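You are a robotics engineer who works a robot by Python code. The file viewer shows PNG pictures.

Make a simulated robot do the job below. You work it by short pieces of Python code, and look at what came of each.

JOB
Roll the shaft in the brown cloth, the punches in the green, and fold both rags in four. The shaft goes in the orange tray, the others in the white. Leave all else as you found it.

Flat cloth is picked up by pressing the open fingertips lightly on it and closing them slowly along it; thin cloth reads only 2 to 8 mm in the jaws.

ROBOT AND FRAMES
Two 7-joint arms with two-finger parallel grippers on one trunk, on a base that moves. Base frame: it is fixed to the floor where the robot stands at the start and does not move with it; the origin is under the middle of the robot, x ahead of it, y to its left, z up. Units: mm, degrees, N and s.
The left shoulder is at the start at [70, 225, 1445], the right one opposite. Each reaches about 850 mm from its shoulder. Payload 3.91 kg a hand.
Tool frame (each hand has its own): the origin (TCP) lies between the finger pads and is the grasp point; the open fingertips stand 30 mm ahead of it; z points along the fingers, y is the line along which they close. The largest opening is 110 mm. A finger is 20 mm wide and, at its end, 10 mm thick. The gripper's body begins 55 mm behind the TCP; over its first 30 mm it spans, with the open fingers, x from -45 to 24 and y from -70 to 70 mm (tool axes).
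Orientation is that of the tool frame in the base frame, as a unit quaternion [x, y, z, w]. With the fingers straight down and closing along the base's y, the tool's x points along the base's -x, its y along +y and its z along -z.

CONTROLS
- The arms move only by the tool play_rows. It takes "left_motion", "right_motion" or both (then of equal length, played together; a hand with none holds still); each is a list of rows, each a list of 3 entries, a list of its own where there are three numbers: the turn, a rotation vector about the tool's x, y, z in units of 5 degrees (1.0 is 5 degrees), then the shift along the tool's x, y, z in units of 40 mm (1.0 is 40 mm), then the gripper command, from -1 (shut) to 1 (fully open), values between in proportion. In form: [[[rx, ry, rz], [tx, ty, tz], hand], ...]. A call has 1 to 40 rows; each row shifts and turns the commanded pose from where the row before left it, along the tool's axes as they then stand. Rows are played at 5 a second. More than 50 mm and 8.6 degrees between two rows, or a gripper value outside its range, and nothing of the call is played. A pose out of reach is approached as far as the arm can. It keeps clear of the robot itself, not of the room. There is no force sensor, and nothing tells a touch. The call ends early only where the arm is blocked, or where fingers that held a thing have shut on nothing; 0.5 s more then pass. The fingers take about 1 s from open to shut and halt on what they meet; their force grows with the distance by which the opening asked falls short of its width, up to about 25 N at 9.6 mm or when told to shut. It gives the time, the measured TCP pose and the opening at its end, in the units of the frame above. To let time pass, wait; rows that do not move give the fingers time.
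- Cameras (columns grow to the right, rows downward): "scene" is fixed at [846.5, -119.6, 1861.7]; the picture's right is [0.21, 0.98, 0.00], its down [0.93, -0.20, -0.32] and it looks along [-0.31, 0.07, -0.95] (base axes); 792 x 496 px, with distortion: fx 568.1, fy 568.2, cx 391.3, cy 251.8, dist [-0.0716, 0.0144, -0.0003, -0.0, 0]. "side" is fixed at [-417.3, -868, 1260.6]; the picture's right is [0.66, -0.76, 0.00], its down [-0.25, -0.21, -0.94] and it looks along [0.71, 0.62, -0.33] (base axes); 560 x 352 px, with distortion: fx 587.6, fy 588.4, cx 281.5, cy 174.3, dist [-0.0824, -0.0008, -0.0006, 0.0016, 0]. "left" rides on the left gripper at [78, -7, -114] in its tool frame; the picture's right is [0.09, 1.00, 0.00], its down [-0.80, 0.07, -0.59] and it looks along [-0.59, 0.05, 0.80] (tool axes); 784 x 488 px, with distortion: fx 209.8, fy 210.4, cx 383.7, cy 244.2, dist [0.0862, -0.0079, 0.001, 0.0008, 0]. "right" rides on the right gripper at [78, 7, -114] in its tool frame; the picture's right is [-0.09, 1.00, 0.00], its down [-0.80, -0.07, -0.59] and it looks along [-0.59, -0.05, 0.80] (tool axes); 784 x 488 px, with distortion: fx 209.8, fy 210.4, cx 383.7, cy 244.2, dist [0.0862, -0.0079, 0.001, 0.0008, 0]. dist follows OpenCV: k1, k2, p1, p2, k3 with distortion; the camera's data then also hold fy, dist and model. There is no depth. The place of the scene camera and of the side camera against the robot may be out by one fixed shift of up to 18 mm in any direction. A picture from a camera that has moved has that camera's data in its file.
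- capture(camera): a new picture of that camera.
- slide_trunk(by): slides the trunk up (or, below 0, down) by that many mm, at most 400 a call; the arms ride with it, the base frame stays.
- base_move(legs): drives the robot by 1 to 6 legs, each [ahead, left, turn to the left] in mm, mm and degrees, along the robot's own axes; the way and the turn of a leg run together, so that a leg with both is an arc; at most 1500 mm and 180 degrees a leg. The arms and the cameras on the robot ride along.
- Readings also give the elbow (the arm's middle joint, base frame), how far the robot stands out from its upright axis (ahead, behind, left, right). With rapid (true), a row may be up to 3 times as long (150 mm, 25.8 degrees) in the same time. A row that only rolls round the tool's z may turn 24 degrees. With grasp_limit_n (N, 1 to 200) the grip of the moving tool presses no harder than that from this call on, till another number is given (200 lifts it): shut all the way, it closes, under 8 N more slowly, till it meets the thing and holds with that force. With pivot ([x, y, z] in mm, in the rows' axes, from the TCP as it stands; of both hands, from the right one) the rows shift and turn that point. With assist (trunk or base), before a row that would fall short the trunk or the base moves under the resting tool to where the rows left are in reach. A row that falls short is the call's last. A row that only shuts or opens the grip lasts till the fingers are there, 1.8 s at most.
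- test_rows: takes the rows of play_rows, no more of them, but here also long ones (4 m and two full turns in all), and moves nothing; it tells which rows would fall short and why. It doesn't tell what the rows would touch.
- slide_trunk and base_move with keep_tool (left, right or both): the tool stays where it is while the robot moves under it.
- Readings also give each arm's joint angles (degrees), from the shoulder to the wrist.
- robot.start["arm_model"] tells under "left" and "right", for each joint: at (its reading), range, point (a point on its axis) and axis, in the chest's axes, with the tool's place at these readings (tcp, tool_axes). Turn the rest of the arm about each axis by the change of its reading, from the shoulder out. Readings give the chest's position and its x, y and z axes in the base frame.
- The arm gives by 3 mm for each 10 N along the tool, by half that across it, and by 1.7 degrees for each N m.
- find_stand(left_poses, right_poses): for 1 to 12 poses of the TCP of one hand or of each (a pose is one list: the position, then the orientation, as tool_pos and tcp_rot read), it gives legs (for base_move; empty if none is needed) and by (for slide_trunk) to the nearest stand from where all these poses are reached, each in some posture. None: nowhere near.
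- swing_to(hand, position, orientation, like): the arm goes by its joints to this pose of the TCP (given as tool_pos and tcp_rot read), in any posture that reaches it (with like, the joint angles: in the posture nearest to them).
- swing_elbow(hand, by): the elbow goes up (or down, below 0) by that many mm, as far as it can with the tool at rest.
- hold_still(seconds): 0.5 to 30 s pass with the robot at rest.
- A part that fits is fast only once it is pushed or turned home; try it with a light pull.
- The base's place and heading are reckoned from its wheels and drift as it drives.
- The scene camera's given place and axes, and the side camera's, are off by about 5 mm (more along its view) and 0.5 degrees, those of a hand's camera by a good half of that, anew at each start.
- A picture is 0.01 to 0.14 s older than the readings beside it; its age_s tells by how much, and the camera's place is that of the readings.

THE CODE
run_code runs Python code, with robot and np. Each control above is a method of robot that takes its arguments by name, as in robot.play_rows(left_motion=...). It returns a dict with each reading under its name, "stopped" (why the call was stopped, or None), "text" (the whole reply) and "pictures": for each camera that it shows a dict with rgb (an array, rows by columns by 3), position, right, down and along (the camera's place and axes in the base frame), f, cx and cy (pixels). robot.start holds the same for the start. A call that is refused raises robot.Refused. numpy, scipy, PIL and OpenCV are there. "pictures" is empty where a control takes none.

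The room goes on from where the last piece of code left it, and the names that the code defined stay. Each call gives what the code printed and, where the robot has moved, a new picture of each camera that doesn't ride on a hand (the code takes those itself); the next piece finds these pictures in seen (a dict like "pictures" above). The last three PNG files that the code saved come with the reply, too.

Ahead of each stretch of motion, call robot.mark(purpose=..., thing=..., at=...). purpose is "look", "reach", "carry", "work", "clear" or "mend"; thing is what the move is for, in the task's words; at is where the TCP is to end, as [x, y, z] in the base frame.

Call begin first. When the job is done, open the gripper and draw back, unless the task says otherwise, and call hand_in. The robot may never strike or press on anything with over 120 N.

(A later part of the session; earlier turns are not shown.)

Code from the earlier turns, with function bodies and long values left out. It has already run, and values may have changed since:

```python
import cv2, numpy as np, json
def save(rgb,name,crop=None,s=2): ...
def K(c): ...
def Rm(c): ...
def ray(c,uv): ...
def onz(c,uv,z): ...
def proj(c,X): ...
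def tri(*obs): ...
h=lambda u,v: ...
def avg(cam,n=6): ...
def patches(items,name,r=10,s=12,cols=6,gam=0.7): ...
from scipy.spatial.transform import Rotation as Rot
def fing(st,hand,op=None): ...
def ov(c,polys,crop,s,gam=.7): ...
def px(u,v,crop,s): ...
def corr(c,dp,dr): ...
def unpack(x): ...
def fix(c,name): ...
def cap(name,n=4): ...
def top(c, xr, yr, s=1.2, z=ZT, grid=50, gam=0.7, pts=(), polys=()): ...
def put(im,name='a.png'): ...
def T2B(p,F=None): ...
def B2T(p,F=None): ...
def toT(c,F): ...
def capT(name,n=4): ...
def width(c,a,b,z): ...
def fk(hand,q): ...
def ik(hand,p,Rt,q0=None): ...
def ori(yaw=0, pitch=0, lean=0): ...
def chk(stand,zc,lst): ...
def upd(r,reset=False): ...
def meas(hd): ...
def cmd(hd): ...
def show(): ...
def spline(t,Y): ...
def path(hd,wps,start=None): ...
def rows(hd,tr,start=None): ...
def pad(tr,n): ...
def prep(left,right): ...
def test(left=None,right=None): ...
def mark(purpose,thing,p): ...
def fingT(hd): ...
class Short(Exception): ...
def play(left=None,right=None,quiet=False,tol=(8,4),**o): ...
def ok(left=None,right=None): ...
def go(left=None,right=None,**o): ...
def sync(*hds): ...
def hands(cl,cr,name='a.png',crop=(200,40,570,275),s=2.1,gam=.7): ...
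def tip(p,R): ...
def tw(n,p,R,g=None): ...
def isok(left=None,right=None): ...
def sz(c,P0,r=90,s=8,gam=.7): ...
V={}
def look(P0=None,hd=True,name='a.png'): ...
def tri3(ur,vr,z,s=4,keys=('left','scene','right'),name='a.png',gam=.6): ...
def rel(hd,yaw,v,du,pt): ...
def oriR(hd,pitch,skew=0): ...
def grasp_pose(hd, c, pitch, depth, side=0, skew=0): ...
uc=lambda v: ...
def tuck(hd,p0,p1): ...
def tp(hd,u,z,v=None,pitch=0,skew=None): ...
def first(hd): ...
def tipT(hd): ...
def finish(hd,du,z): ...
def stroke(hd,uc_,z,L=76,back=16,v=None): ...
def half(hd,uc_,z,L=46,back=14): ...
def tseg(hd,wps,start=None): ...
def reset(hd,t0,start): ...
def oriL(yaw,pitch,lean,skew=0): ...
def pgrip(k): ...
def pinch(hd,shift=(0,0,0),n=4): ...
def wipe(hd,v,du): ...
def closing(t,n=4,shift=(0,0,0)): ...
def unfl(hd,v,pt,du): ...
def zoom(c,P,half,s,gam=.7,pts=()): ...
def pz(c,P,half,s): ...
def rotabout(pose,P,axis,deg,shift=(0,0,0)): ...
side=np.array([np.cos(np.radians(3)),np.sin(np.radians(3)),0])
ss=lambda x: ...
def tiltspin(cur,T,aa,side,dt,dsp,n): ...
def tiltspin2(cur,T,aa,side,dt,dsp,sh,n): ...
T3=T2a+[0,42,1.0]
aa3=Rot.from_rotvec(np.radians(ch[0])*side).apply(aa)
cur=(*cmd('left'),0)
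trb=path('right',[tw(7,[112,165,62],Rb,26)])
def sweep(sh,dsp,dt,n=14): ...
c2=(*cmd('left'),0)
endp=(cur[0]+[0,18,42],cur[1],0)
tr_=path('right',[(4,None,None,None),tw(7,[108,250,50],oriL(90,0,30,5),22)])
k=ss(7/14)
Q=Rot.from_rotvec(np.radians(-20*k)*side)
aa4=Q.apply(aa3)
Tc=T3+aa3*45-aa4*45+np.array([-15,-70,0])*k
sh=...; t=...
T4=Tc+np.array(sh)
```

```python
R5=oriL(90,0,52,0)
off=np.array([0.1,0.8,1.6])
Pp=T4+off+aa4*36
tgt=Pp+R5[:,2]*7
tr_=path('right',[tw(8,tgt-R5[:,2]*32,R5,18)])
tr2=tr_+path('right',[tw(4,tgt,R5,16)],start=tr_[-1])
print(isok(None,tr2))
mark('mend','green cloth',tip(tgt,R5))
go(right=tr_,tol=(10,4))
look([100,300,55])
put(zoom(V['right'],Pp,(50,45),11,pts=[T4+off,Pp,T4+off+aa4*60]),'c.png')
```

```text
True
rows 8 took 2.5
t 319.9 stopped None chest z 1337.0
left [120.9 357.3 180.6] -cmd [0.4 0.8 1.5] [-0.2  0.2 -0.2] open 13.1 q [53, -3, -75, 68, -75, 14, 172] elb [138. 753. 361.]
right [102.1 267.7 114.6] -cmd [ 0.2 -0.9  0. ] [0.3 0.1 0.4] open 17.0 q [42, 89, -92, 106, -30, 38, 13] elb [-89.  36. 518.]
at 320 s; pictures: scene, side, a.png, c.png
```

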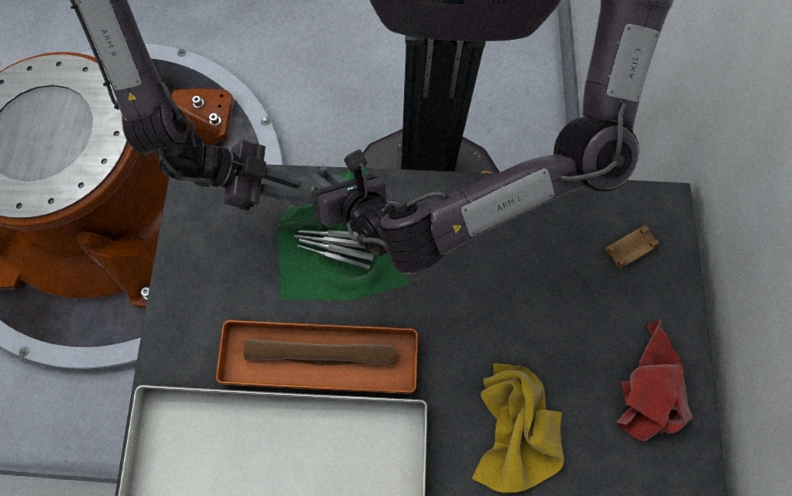

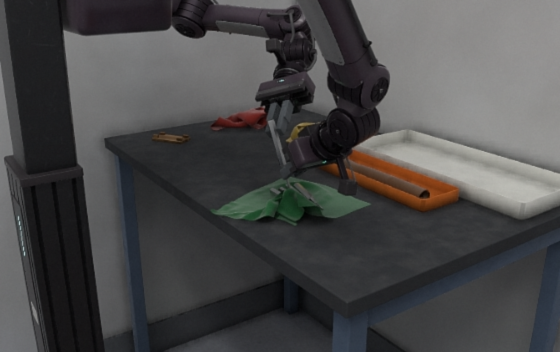

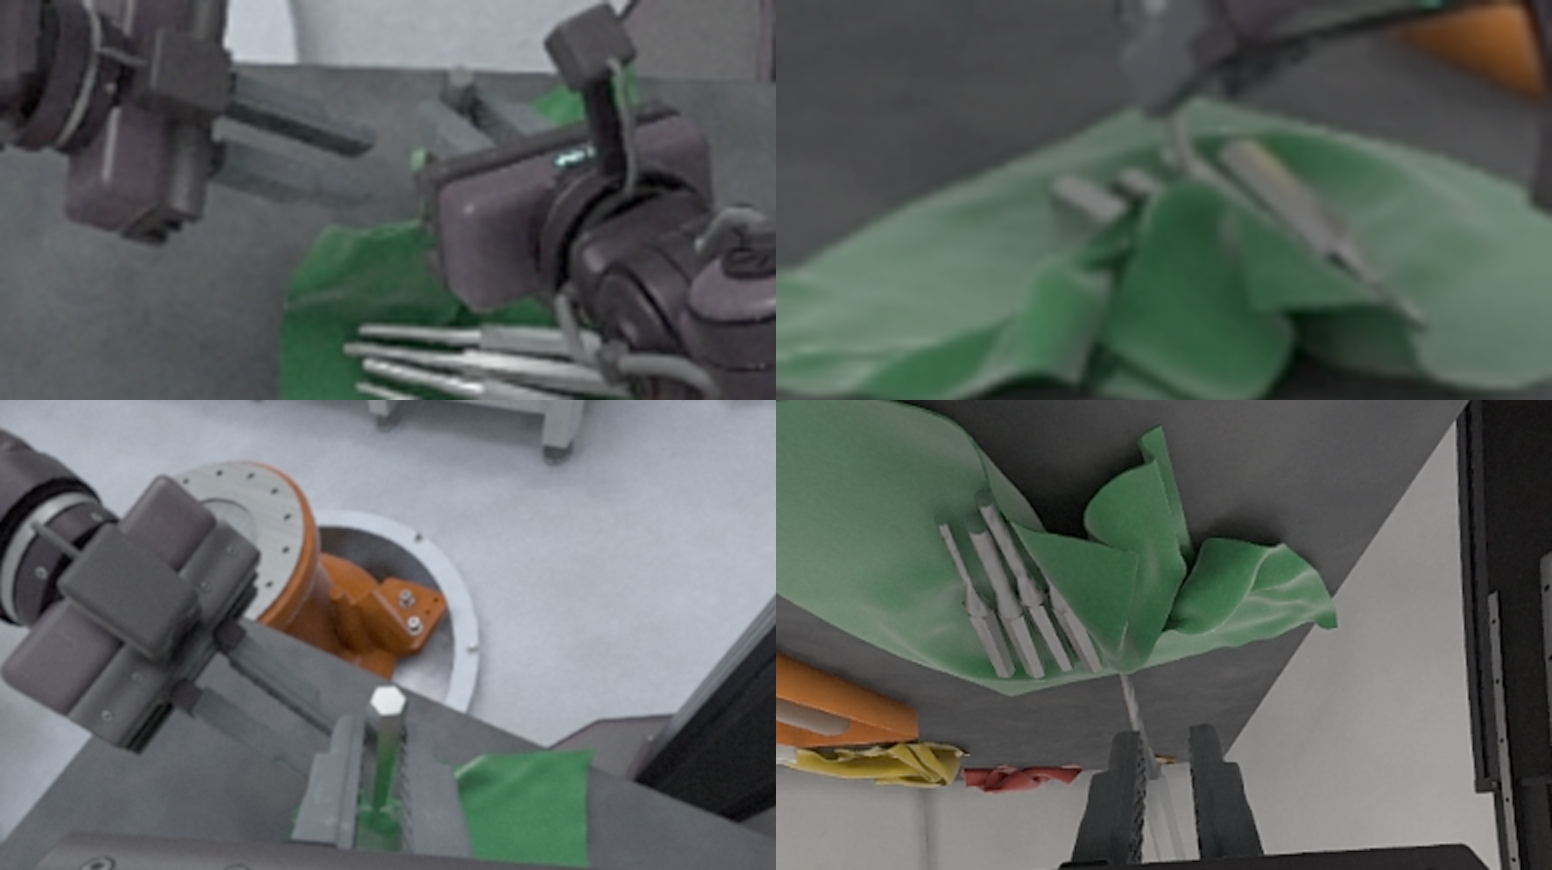

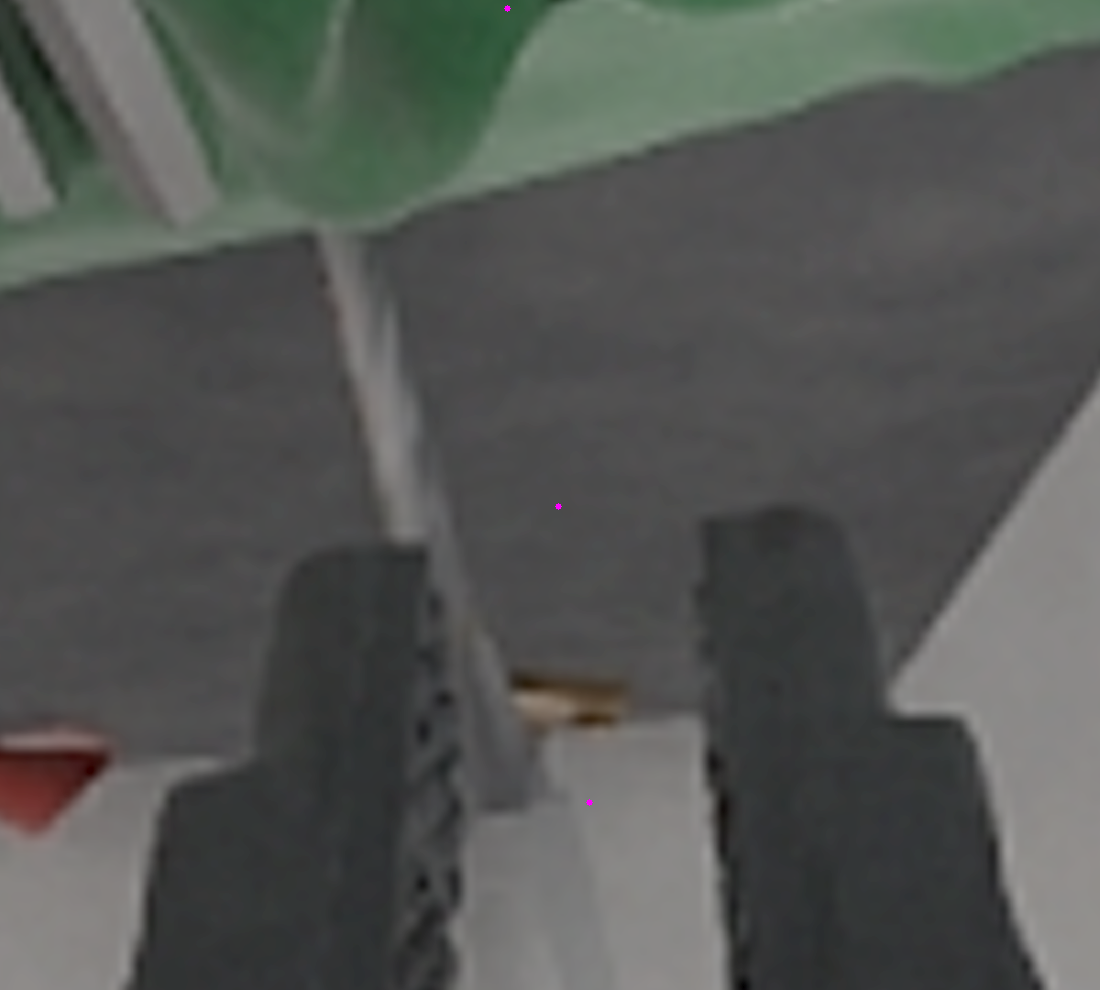

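```python
Rr_=V['right'];S=capT('side',6);L=V['left']
x0,y0=pz(Rr_,Pp,(50,45),11)
uvA=np.array([[x0+(338-5)/11,y0+(232-5)/11]]);uvS=np.array([[x0+(497-5)/11,y0+(808-5)/11]])
# head from the left camera, 33 mm or so from the grip
put(ov(L,[],(350,160,420,260),9),'b.png')
xs,ys=pz(S,[105,310,70],(22,22),22);print(xs,ys)
put(zoom(S,[105,310,70],(22,22),22),'c.png')
C=capT('scene',6)
xc,yc=pz(C,[100,345,185],(16,16),22);print(xc,yc)
put(zoom(C,[100,345,185],(16,16),22),'a.png')
```

```text
262 160
304 153
at 320 s; pictures: b.png, c.png, a.png
```

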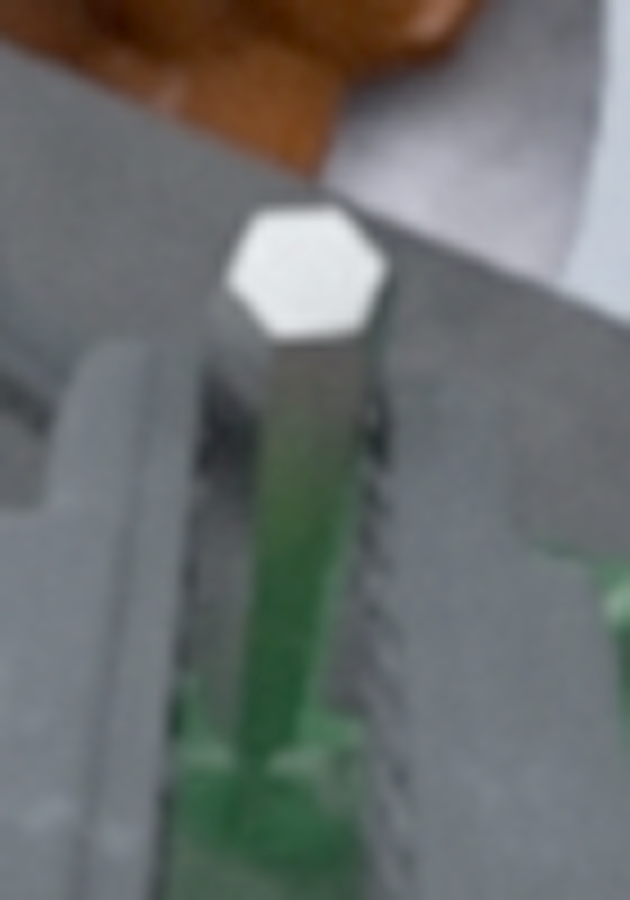

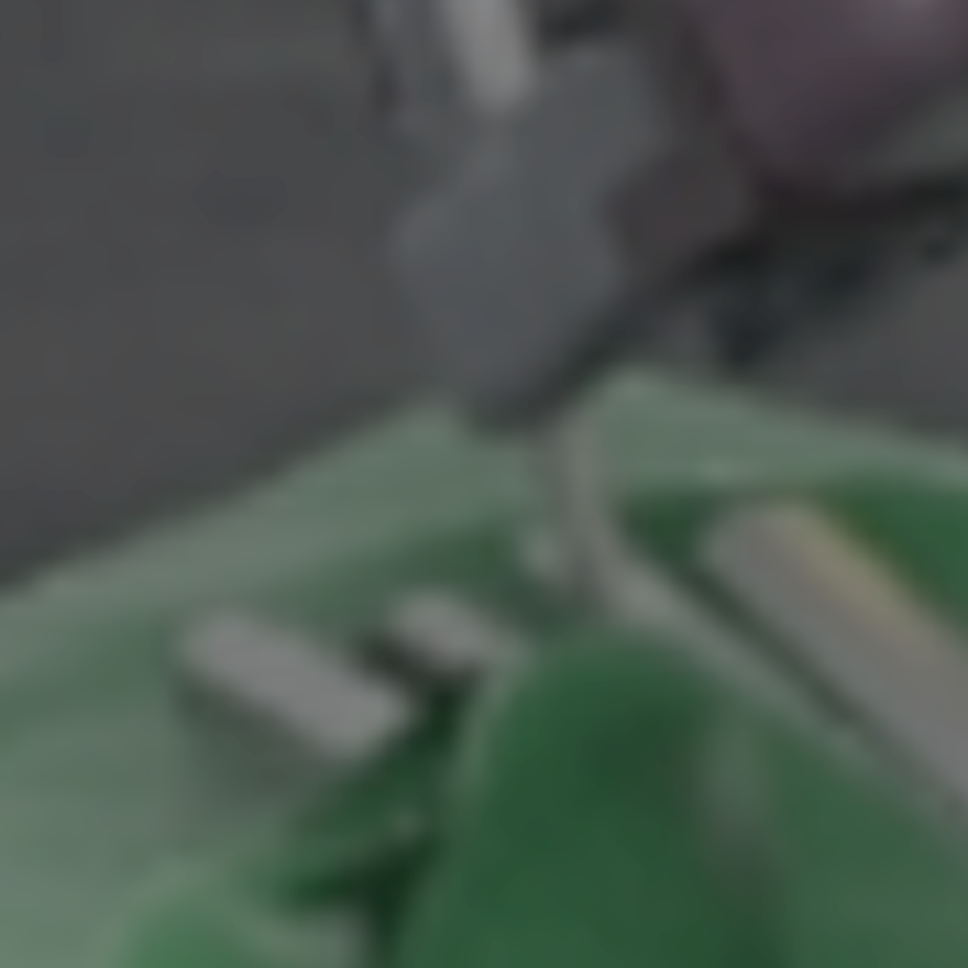

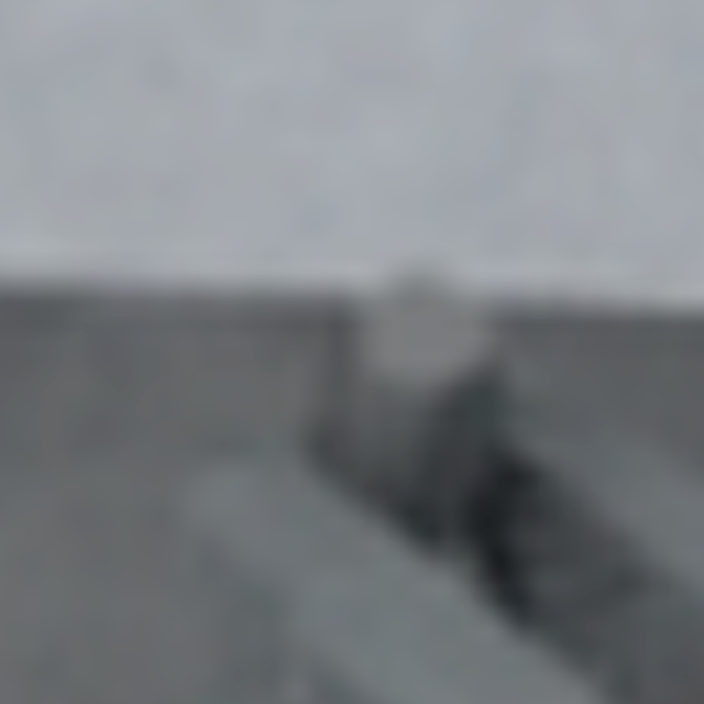

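```python
H=tri((L,np.array([[350+(307+.5)/9-.5,160+(272+.5)/9-.5]])),(C,np.array([[xc+(425-10.5)/22,yc+(325-10.5)/22]])));print(H)
Apt=tri((Rr_,uvA),(S,np.array([[xs+(597-10.5)/22,ys+(635-10.5)/22]])));print(Apt)
d=H[0]-Apt[0];Ld=np.linalg.norm(d);a5=d/Ld;print(Ld,a5,'tip',H[0]-150*a5)
print(proj(Rr_,np.array([H[0]-90*a5])),uvS)
```

```text
(array([100.6, 349.7, 196.8]), [0.1, 0.1])
(array([118. , 316.2,  55. ]), [1.0, 1.0])
146.73871336494676 [-0.11857811  0.22829695  0.96634349] tip [118.38671722 315.45545822  51.8484769 ]
[[376.73918476 236.95907522]] [[377.72727273 229.        ]]
at 320 s; pictures: none, as the robot has not moved
```

```python
a5=np.array([-0.119,0.228,0.966]);a5/=np.linalg.norm(a5)
Tt=np.array([118.6,315.0,50.5])
z_=np.array([0,np.sin(np.radians(58)),-np.cos(np.radians(58))])
y_=np.cross(a5,z_);y_/=np.linalg.norm(y_)
if y_@R5[:,1]<0:y_=-y_
R6=np.column_stack([np.cross(y_,z_),y_,z_])
Pp=Tt+a5*24
tgt=Pp+z_*9
tr_=path('right',[tw(4,tgt-z_*22+[0,0,2],R6,17),tw(4,tgt,R6,15)])
mark('mend','green cloth',tip(tgt,R6))
go(right=tr_,tol=(10,4))
look([110,310,55])
put(zoom(V['right'],Pp,(50,45),11,pts=[Tt,Pp,Tt+a5*55]),'c.png')
```

```text
rows 8 took 2.1
t 322.0 stopped None chest z 1336.6
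left [120.9 357.4 180.6] -cmd [0.3 0.9 1.5] [-0.2  0.2 -0.2] open 13.1 q [53, -3, -75, 68, -75, 14, 172] elb [138. 753. 361.]
right [115.7 301.8  85.2] -cmd [-0.  -0.8  0.4] [ 0.2 -0.3  0.2] open 14.0 q [45, 80, -100, 100, -22, 42, 9] elb [-58.  44. 484.]
at 322 s; pictures: scene, side, a.png, c.png
```

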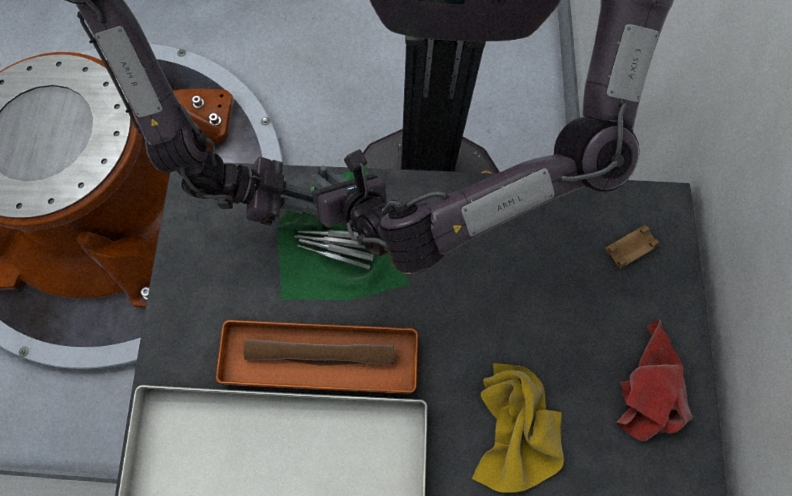

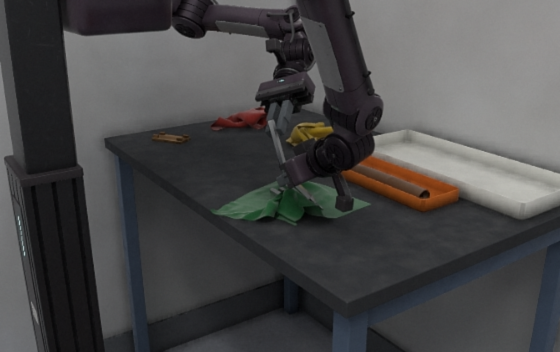

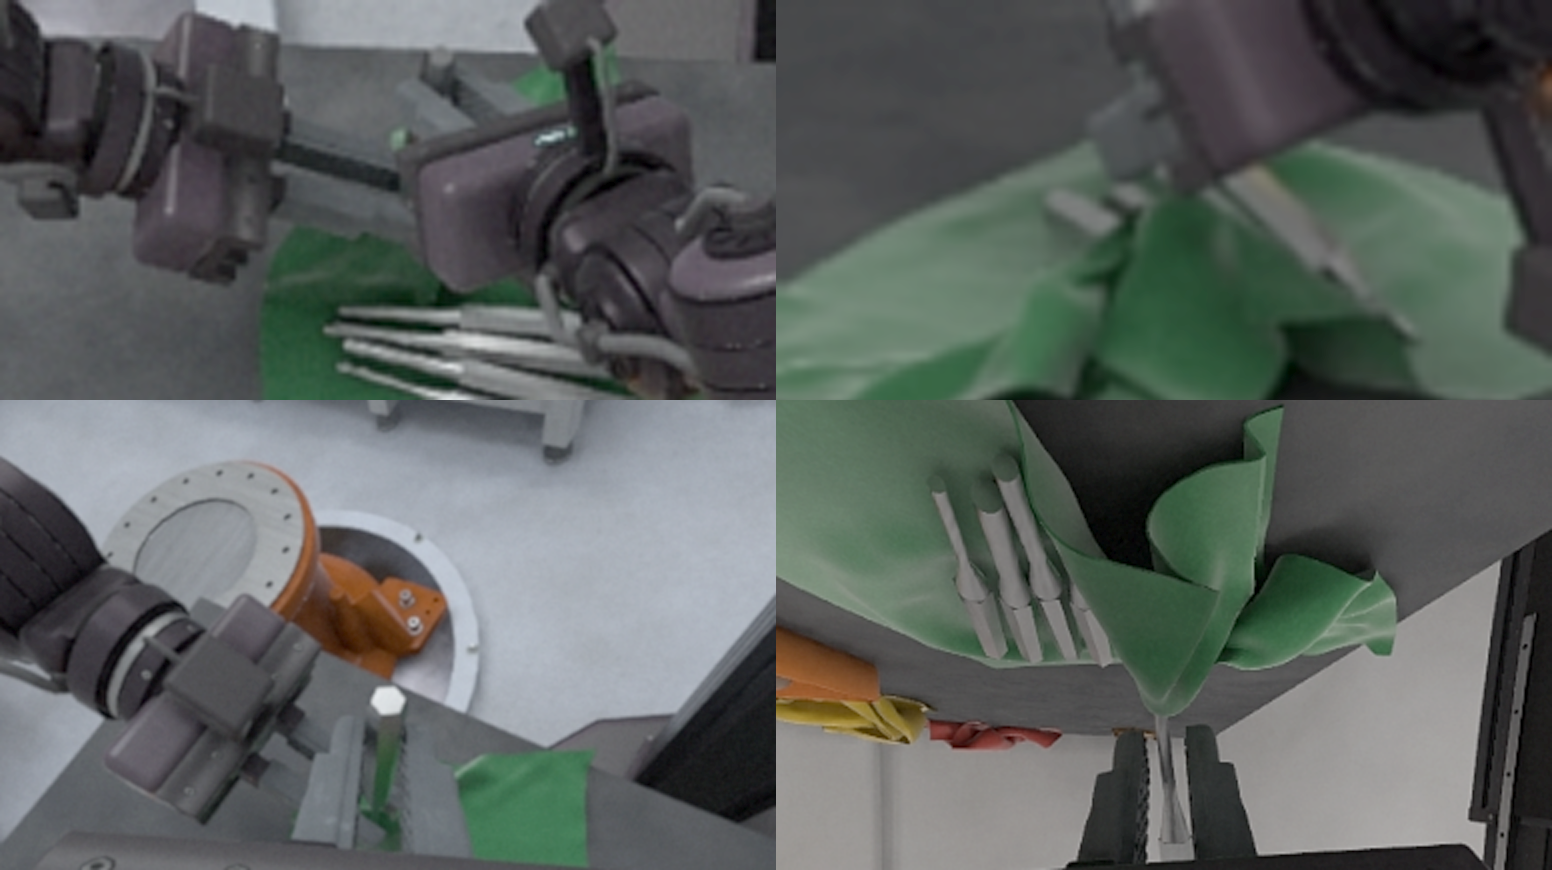

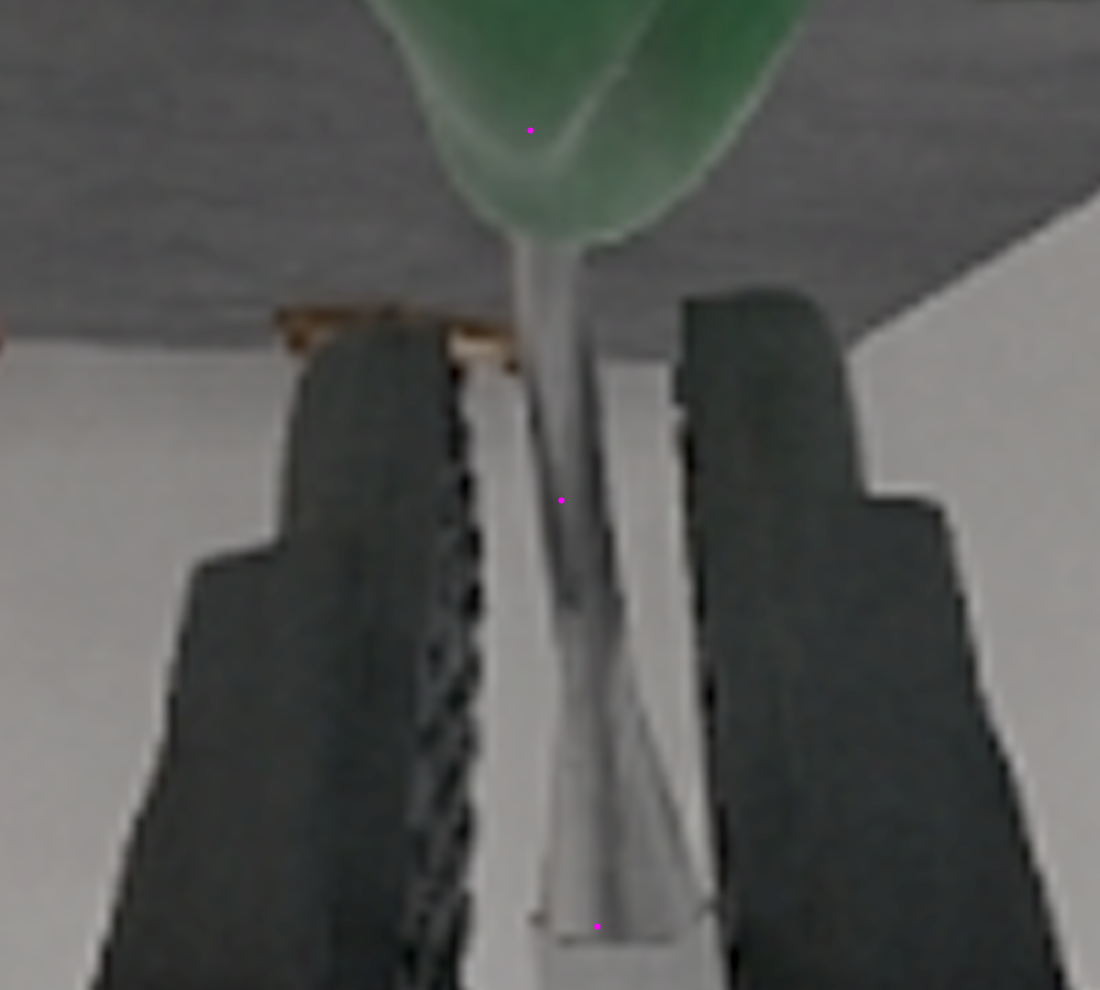

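```python
pr,Rr=cmd('right')
tr_=[(pr-a5*1.5*i,Rr,g_) for i,g_ in ((1,9),(2,3.2),(3,3.2))]
tr_+=path('right',[(8,pr-a5*27,None,3.2)],start=tr_[-1])
mark('mend','green cloth',tr_[-1][0])
try: go(right=tr_,tol=(16,5))
except Short: print('short')
look([110,310,45])
put(ov(V['right'],[],(320,130,460,270),7),'c.png')
```

```text
rows 11 took 2.5
t 324.5 stopped None chest z 1336.6
left [121.4 357.1 176.1] -cmd [ 0.8  0.6 -3. ] [ 0.4 -0.5  0.1] open 13.3 q [53, -3, -75, 68, -75, 13, 172] elb [137. 753. 360.]
right [119.2 297.6  62.7] -cmd [0.2 1.1 4. ] [ 1.1 -0.2  0.6] open 5.3 q [43, 76, -101, 94, -20, 44, 8] elb [-45.  49. 468.]
at 325 s; pictures: scene, side, a.png, c.png
```

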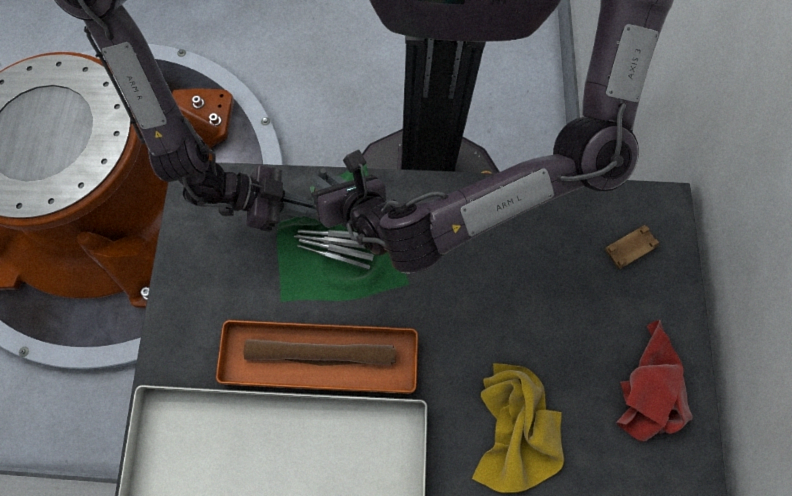

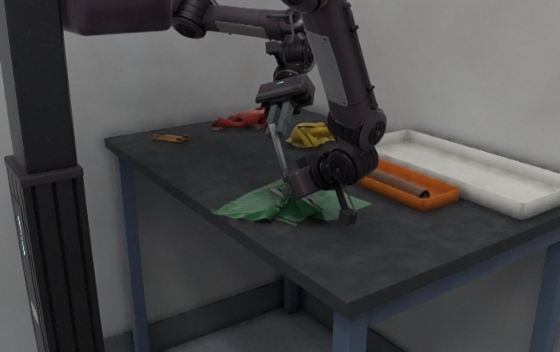

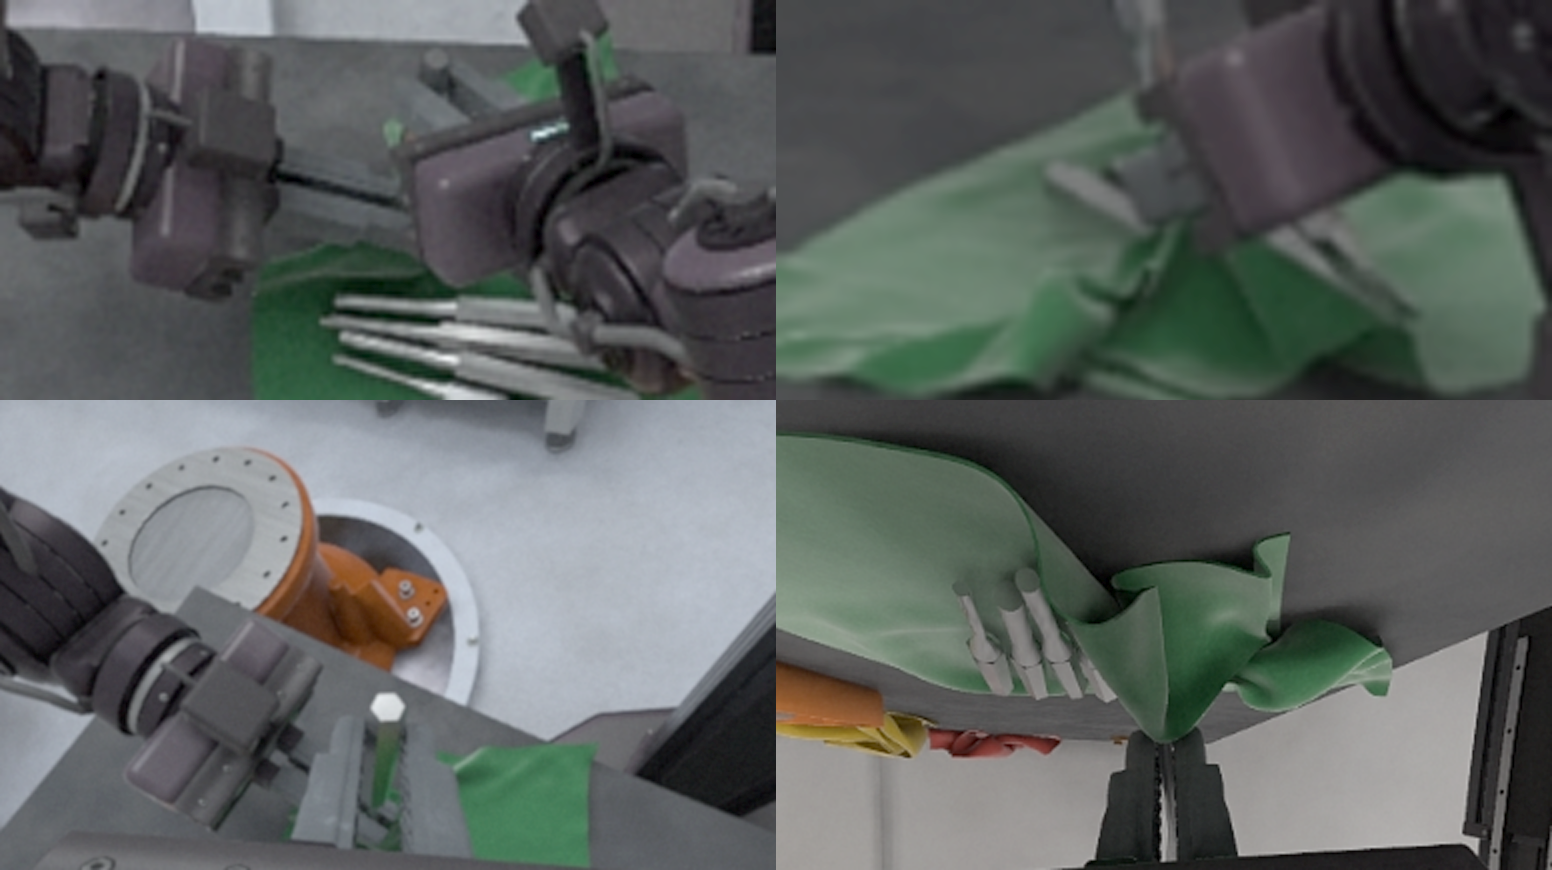

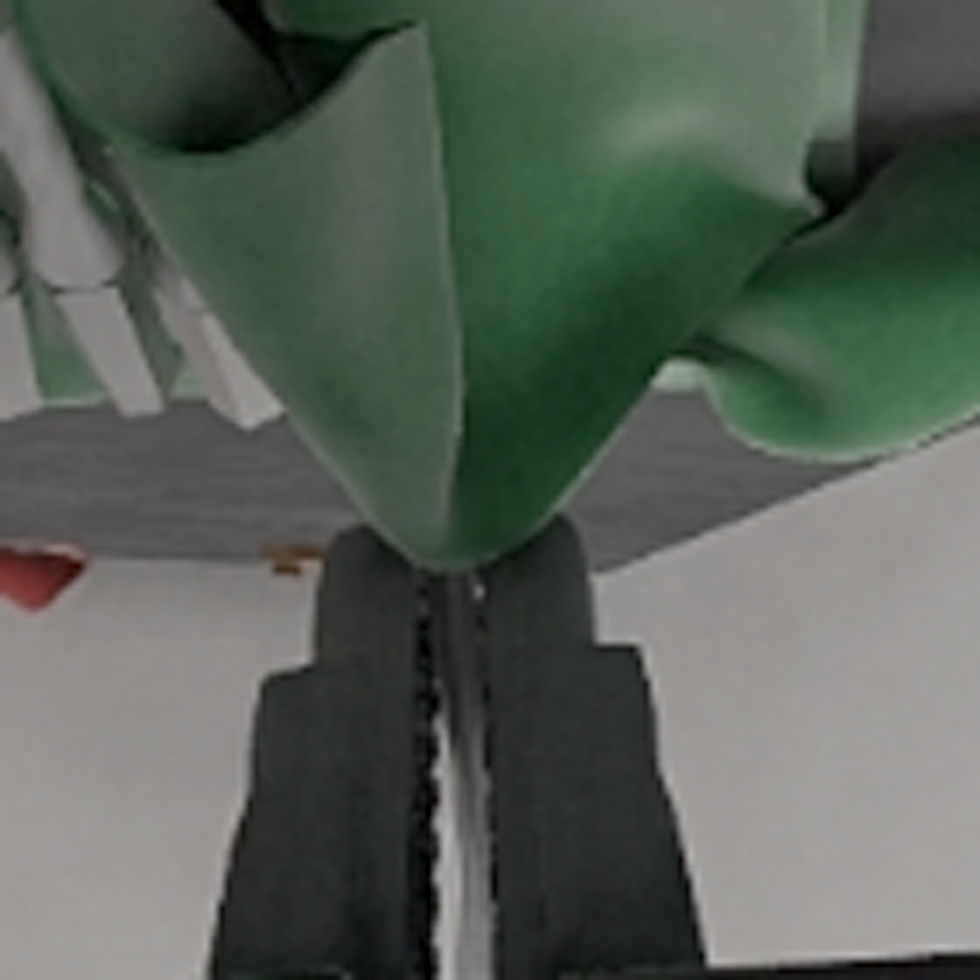

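```python
pr,Rr=cmd('right')
tr_=path('right',[(4,pr-a5*10,None,3.2)])
try: go(right=tr_,tol=(16,5))
except Short: print('short')
look([110,310,45])
put(ov(V['right'],[],(320,130,460,270),7),'c.png')
```

```text
rows 4 took 1.2
t 325.7 stopped None chest z 1336.6
left [121.4 357.  175.7] -cmd [ 0.9  0.5 -3.4] [ 0.6 -0.5  0.1] open 13.1 q [53, -3, -75, 68, -75, 13, 172] elb [137. 753. 360.]
right [120.4 295.6  53.4] -cmd [0.2 1.4 4.3] [ 1.2 -0.2  0.6] open 5.1 q [42, 74, -101, 92, -20, 45, 8] elb [-41.  52. 461.]
at 326 s; pictures: scene, side, a.png, c.png
```

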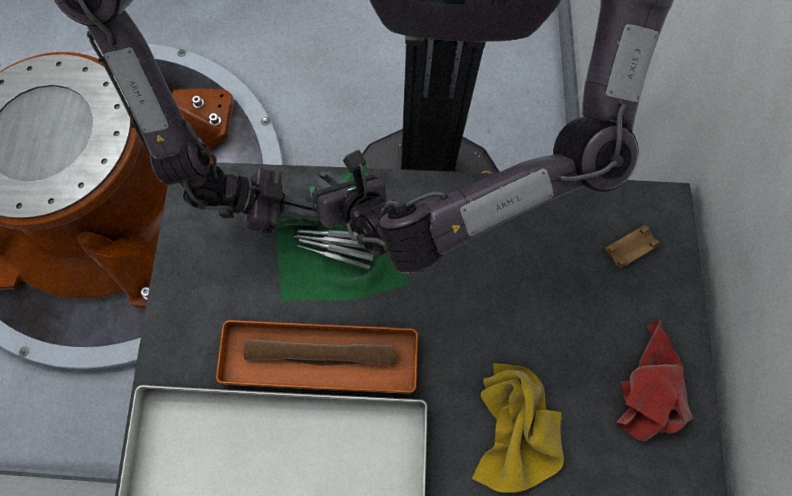

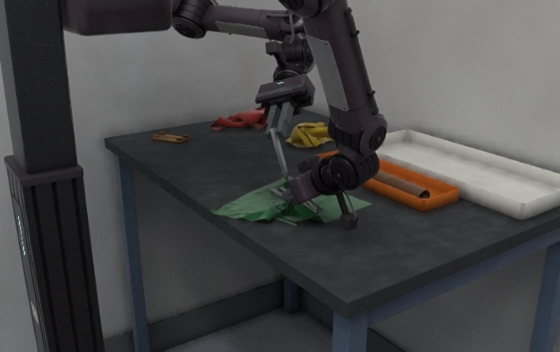

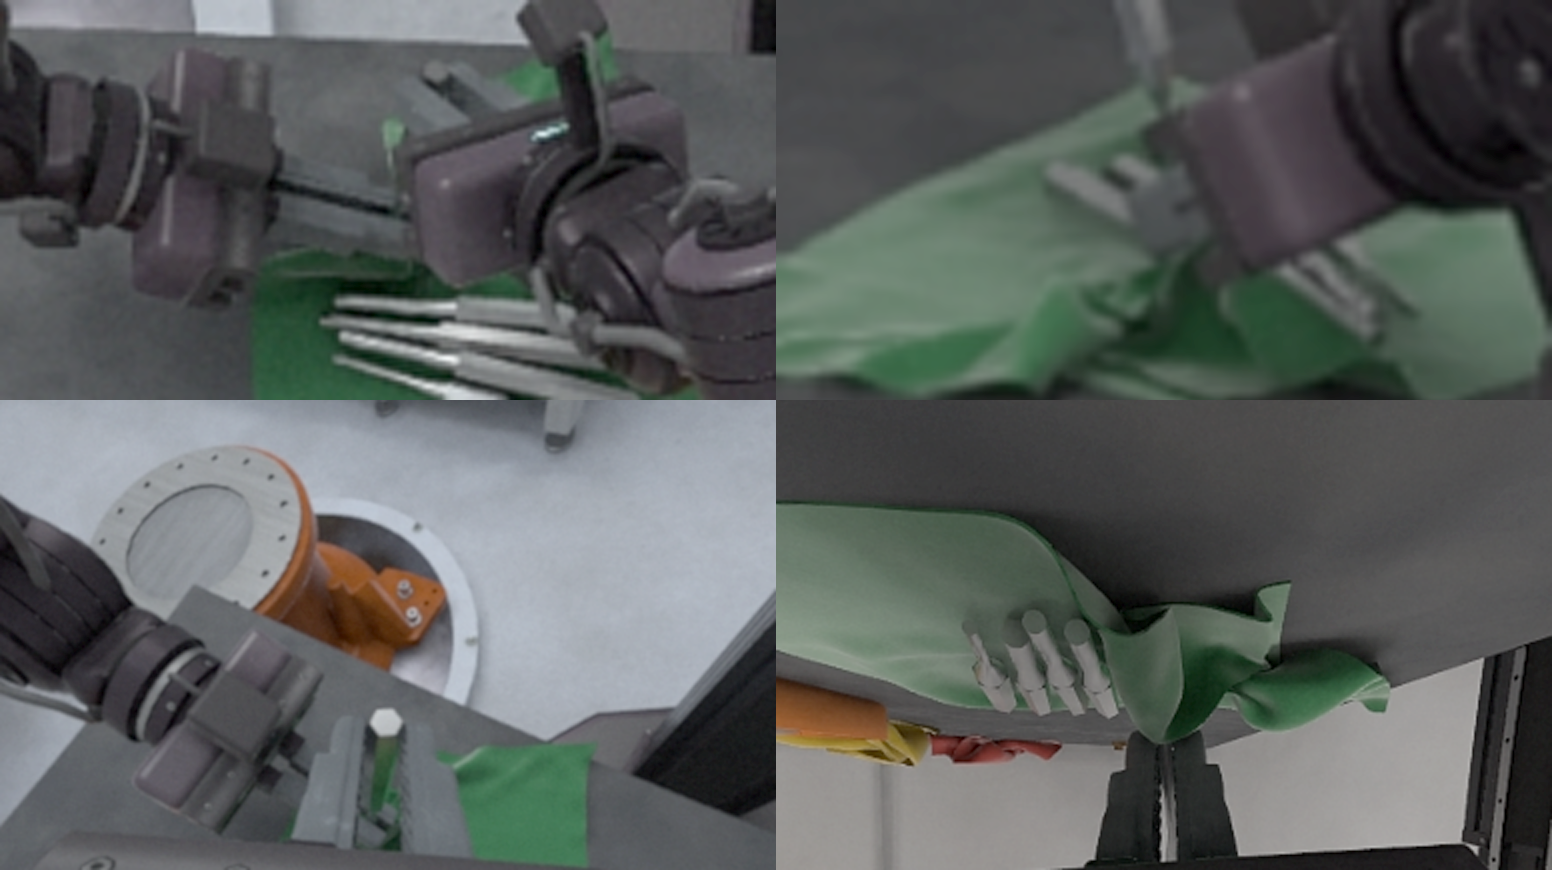

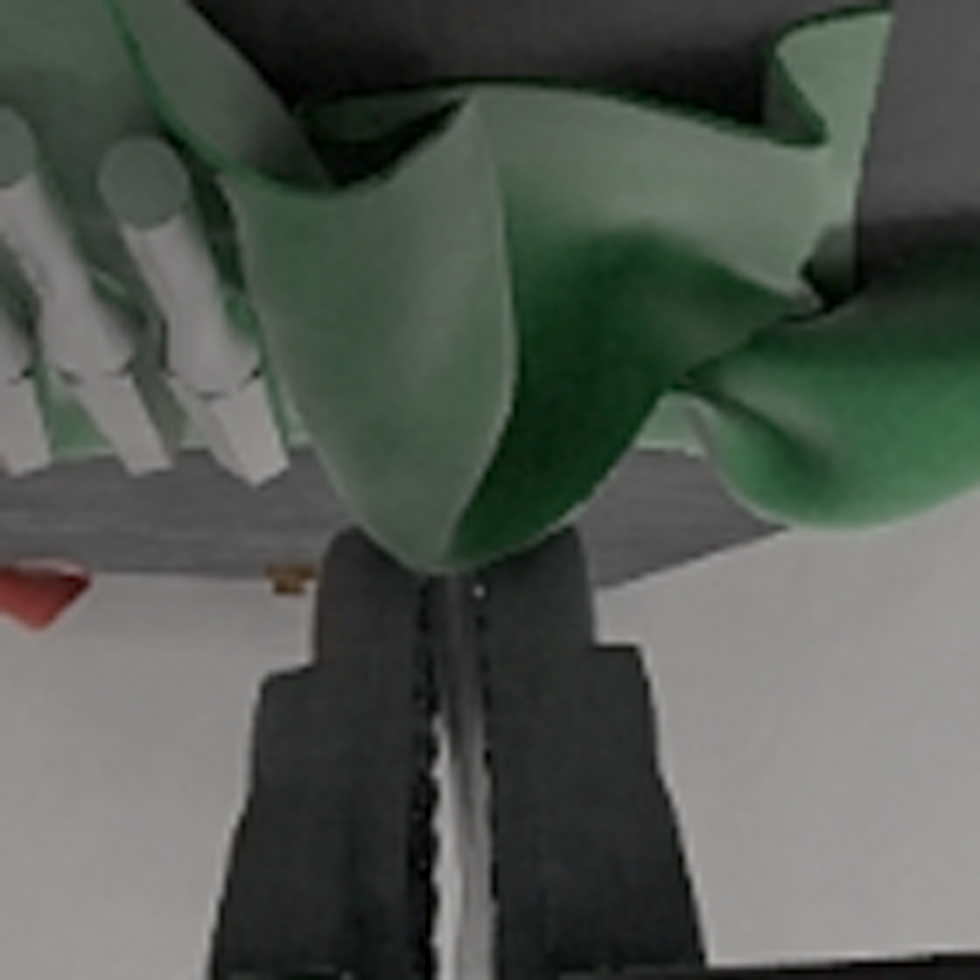

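```python
pl,Rl=cmd('left');pr,Rr=cmd('right')
C=capT('scene',6);L=V['left']
xc,yc=pz(C,[100,345,185],(16,16),22)
put(np.hstack([zoom(C,[100,345,185],(16,16),22)[:700],ov(L,[],(350,165,420,265),7)]),'a.png');print(xc,yc)
print(Rl.round(2),pl+30*Rl[:,2],a5@Rl)
```

```text
304 153
[[-0.64 -0.47 -0.61]
 [-0.09  0.83 -0.55]
 [ 0.77 -0.3  -0.57]] [102.17002964 340.10665902 161.91518148] [ 0.79637912 -0.03941739 -0.60351187]
at 326 s; pictures: a.png
```

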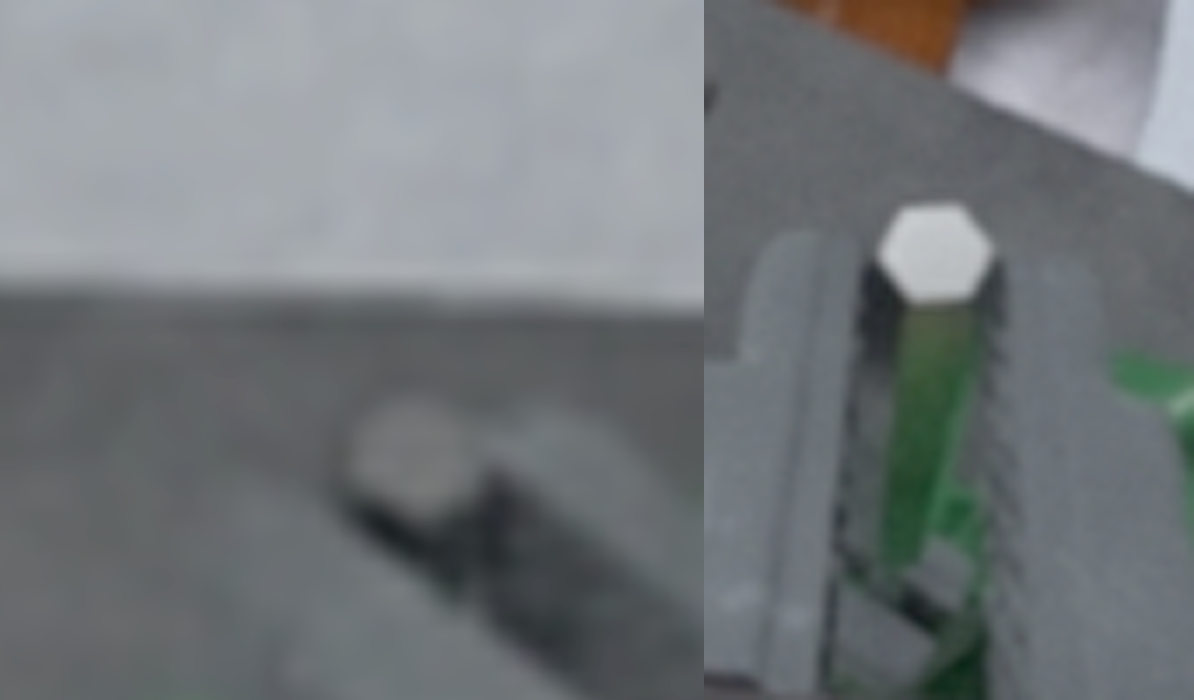

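```python
H=tri((L,np.array([[350+(935-704+.5)/7-.5,165+(254+.5)/7-.5]])),(C,np.array([[xc+(412-10.5)/22,yc+(457-10.5)/22]])));print(H)
H0=H[0]+np.array([-0.5,0,4.5])       # once the push is eased
prE=pr+a5*10
pinpt=prE+21*Rr[:,2]+[0,0,0]
a6=H0-pinpt;print(np.linalg.norm(a6));a6/=np.linalg.norm(a6);print(a6,'tip',H0-150*a6)
z_=-a6;y_=Rl[:,1]-z_*(Rl[:,1]@z_);y_/=np.linalg.norm(y_)
RA=np.column_stack([np.cross(y_,z_),y_,z_])
gA=H0-a6*45
tA=path('left',[(2,None,None,0),(2,pl+[0,0,2],None,26),tw(10,gA,RA,26)])
trA=path('right',[(2,prE,None,0)])
print(isok(tA,pad(trA,len(tA))))
if not isok(tA,pad(trA,len(tA))): test(tA,pad(trA,len(tA)))
```

```text
(array([103.6, 347. , 180.1]), [0.3, 0.3])
141.73368536383632
[-0.11187972  0.23060318  0.96659459] tip [119.88195779 312.40952234  39.61081162]
False
left_motion 14 max step 3.4 mm 7.8 deg
right_motion 14 max step 5.4 mm 0.0 deg
left hand would fall short: row 8, 9, 10, 11, 12, 13 (row 8: joint 5, 7 at its end (1 is at the shoulder); short by 3.0 mm and 6.0 degrees; the last pose is in reach with the trunk moved by -150.0 mm; with assist the robot looks for a place from which the rows are in reach)
at 326 s; pictures: scene, side
```

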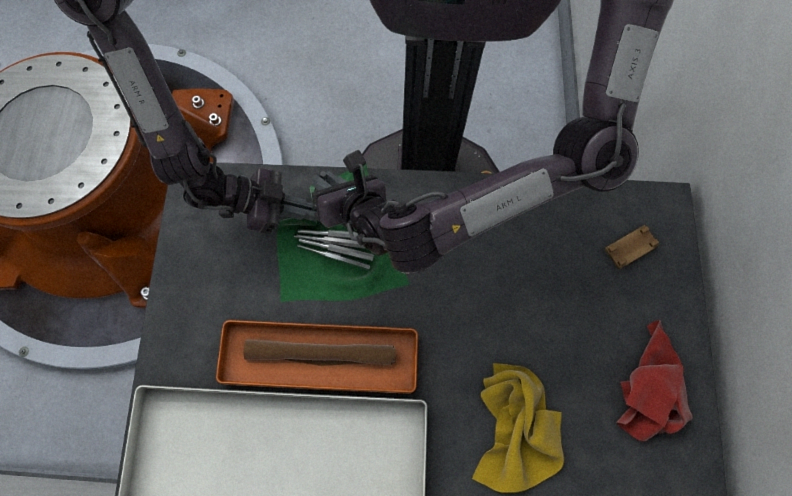

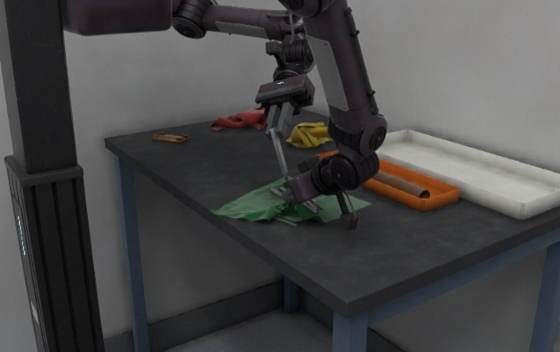

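```python
def minrot(a,b):
    c=np.cross(a,b);return Rot.from_rotvec(c/np.linalg.norm(c)*np.arccos(np.clip(a@b,-1,1)))
a7=np.array([0.30,0.42,0.856]);a7/=np.linalg.norm(a7)
Q=minrot(a6,a7)
dP=np.array([0,0,-6.0])
def both_reorient(n=10,depth=45):
    z_=-a7;y_=Q.apply(Rl[:,1]);y_=y_-z_*(y_@z_);y_/=np.linalg.norm(y_)
    RA=np.column_stack([np.cross(y_,z_),y_,z_])
    Ltr=[];Rtr=[]
    rel=Rot.from_matrix(Q.as_matrix().T@RA@Rl.T).as_rotvec()
    g0=pl+30*Rl[:,2]+[0,0,2];g1=H0-a6*depth
    for i in range(1,n+1):
        k=ss(i/n);Qk=Rot.from_rotvec(Q.as_rotvec()*k).as_matrix()
        Rtr.append((pinpt+Qk@(prE-pinpt)+dP*k,Qk@Rr,0))
        Rk=Qk@Rot.from_rotvec(rel*k).as_matrix()@Rl
        gk=pinpt+Qk@(g0+(g1-g0)*k-pinpt)+dP*k
        Ltr.append((tip(gk,Rk),Rk,28))
    return Ltr,Rtr,RA
Ltr,Rtr,RA=both_reorient()
pre_l=path('left',[(3,None,None,0),(2,pl+[0,0,2],None,28)]);pre_r=path('right',[(2,prE,None,3.2),(1,prE+a6*1.5,None,0),(2,prE,None,0)])
print(isok(pre_l+Ltr,pre_r+Rtr))
T7=pinpt+dP+Q.apply(H0-150*a6-pinpt);print(T7,Ltr[-1][0].round())
# sweep test
endL=(Ltr[-1][0],Ltr[-1][1],0)
rb=path('right',[tw(6,[112,150,80],oriL(90,0,40,0),26)],start=Rtr[-1])
def twirl(p0,T,ax_,spin,sh,n):
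    return [rotabout(p0,T,ax_,spin*i/n,np.array(sh)*i/n) for i in range(1,n+1)]
for spin in (-300,300):
    sw=twirl(endL,T7,a7,spin,(-55,-77,-(T7[2]-2)),15)
    a=pre_l+Ltr+[endL]*6+sw;b=pad(pre_r+Rtr+rb,len(a))
    try: print(spin,isok(a,b)); test(a,b)
    except Exception as e: print(spin,e)
```

```text
True
[116.47615844 310.84240786  34.52196249] [157. 368. 150.]
-300 True
left_motion 36 max step 7.4 mm 20.0 deg
right_motion 36 max step 41.0 mm 4.3 deg
every row is in reach
300 False
left_motion 36 max step 7.4 mm 20.0 deg
right_motion 36 max step 41.0 mm 4.3 deg
left hand would fall short: row 22, 23, 24, 25, 26, 27, 28, 29, 30, 31 (row 22: joint 5, 7 at its end (1 is at the shoulder); short by 7.0 mm and 20.0 degrees; another posture of the arm reaches the last pose; with assist the robot looks for a place from which the rows are in reach)
at 326 s; pictures: scene, side
```

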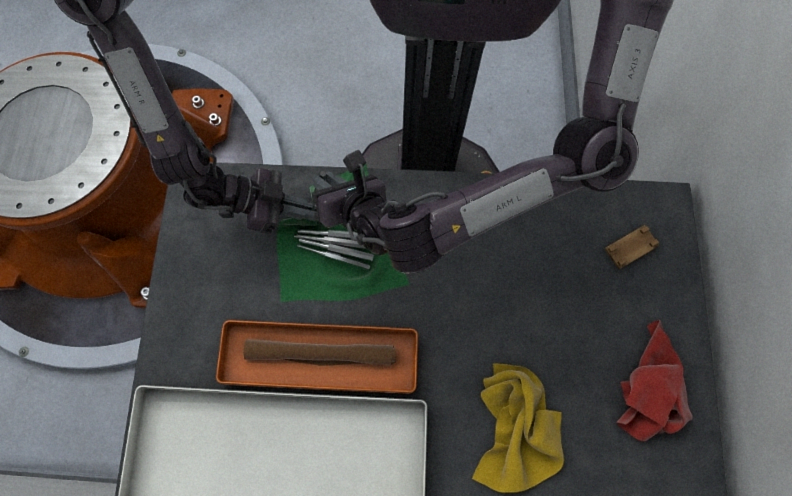

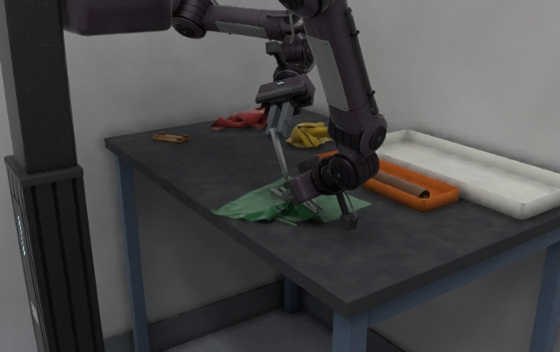

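```python
tr_=path('right',[(3,pr+a6*9.5,None,3.2),(1,pr+a6*11,None,0),(1,pr+a6*10,None,0)])
mark('mend','punches',tr_[-1][0])
go(right=tr_,tol=(16,5))
look([110,310,45])
```

```text
rows 5 took 1.1
t 326.8 stopped None chest z 1336.6
left [121.  357.8 180.7] -cmd [0.4 1.4 1.6] [-0.1  0.2 -0.1] open 13.1 q [53, -2, -75, 68, -75, 13, 172] elb [138. 753. 361.]
right [118.2 295.8  59.7] -cmd [-0.8 -0.8  1. ] [ 0.3 -0.3  0.5] open 4.1 q [43, 76, -100, 94, -20, 43, 8] elb [-46.  49. 467.]
at 327 s; pictures: scene, side, a.png
```

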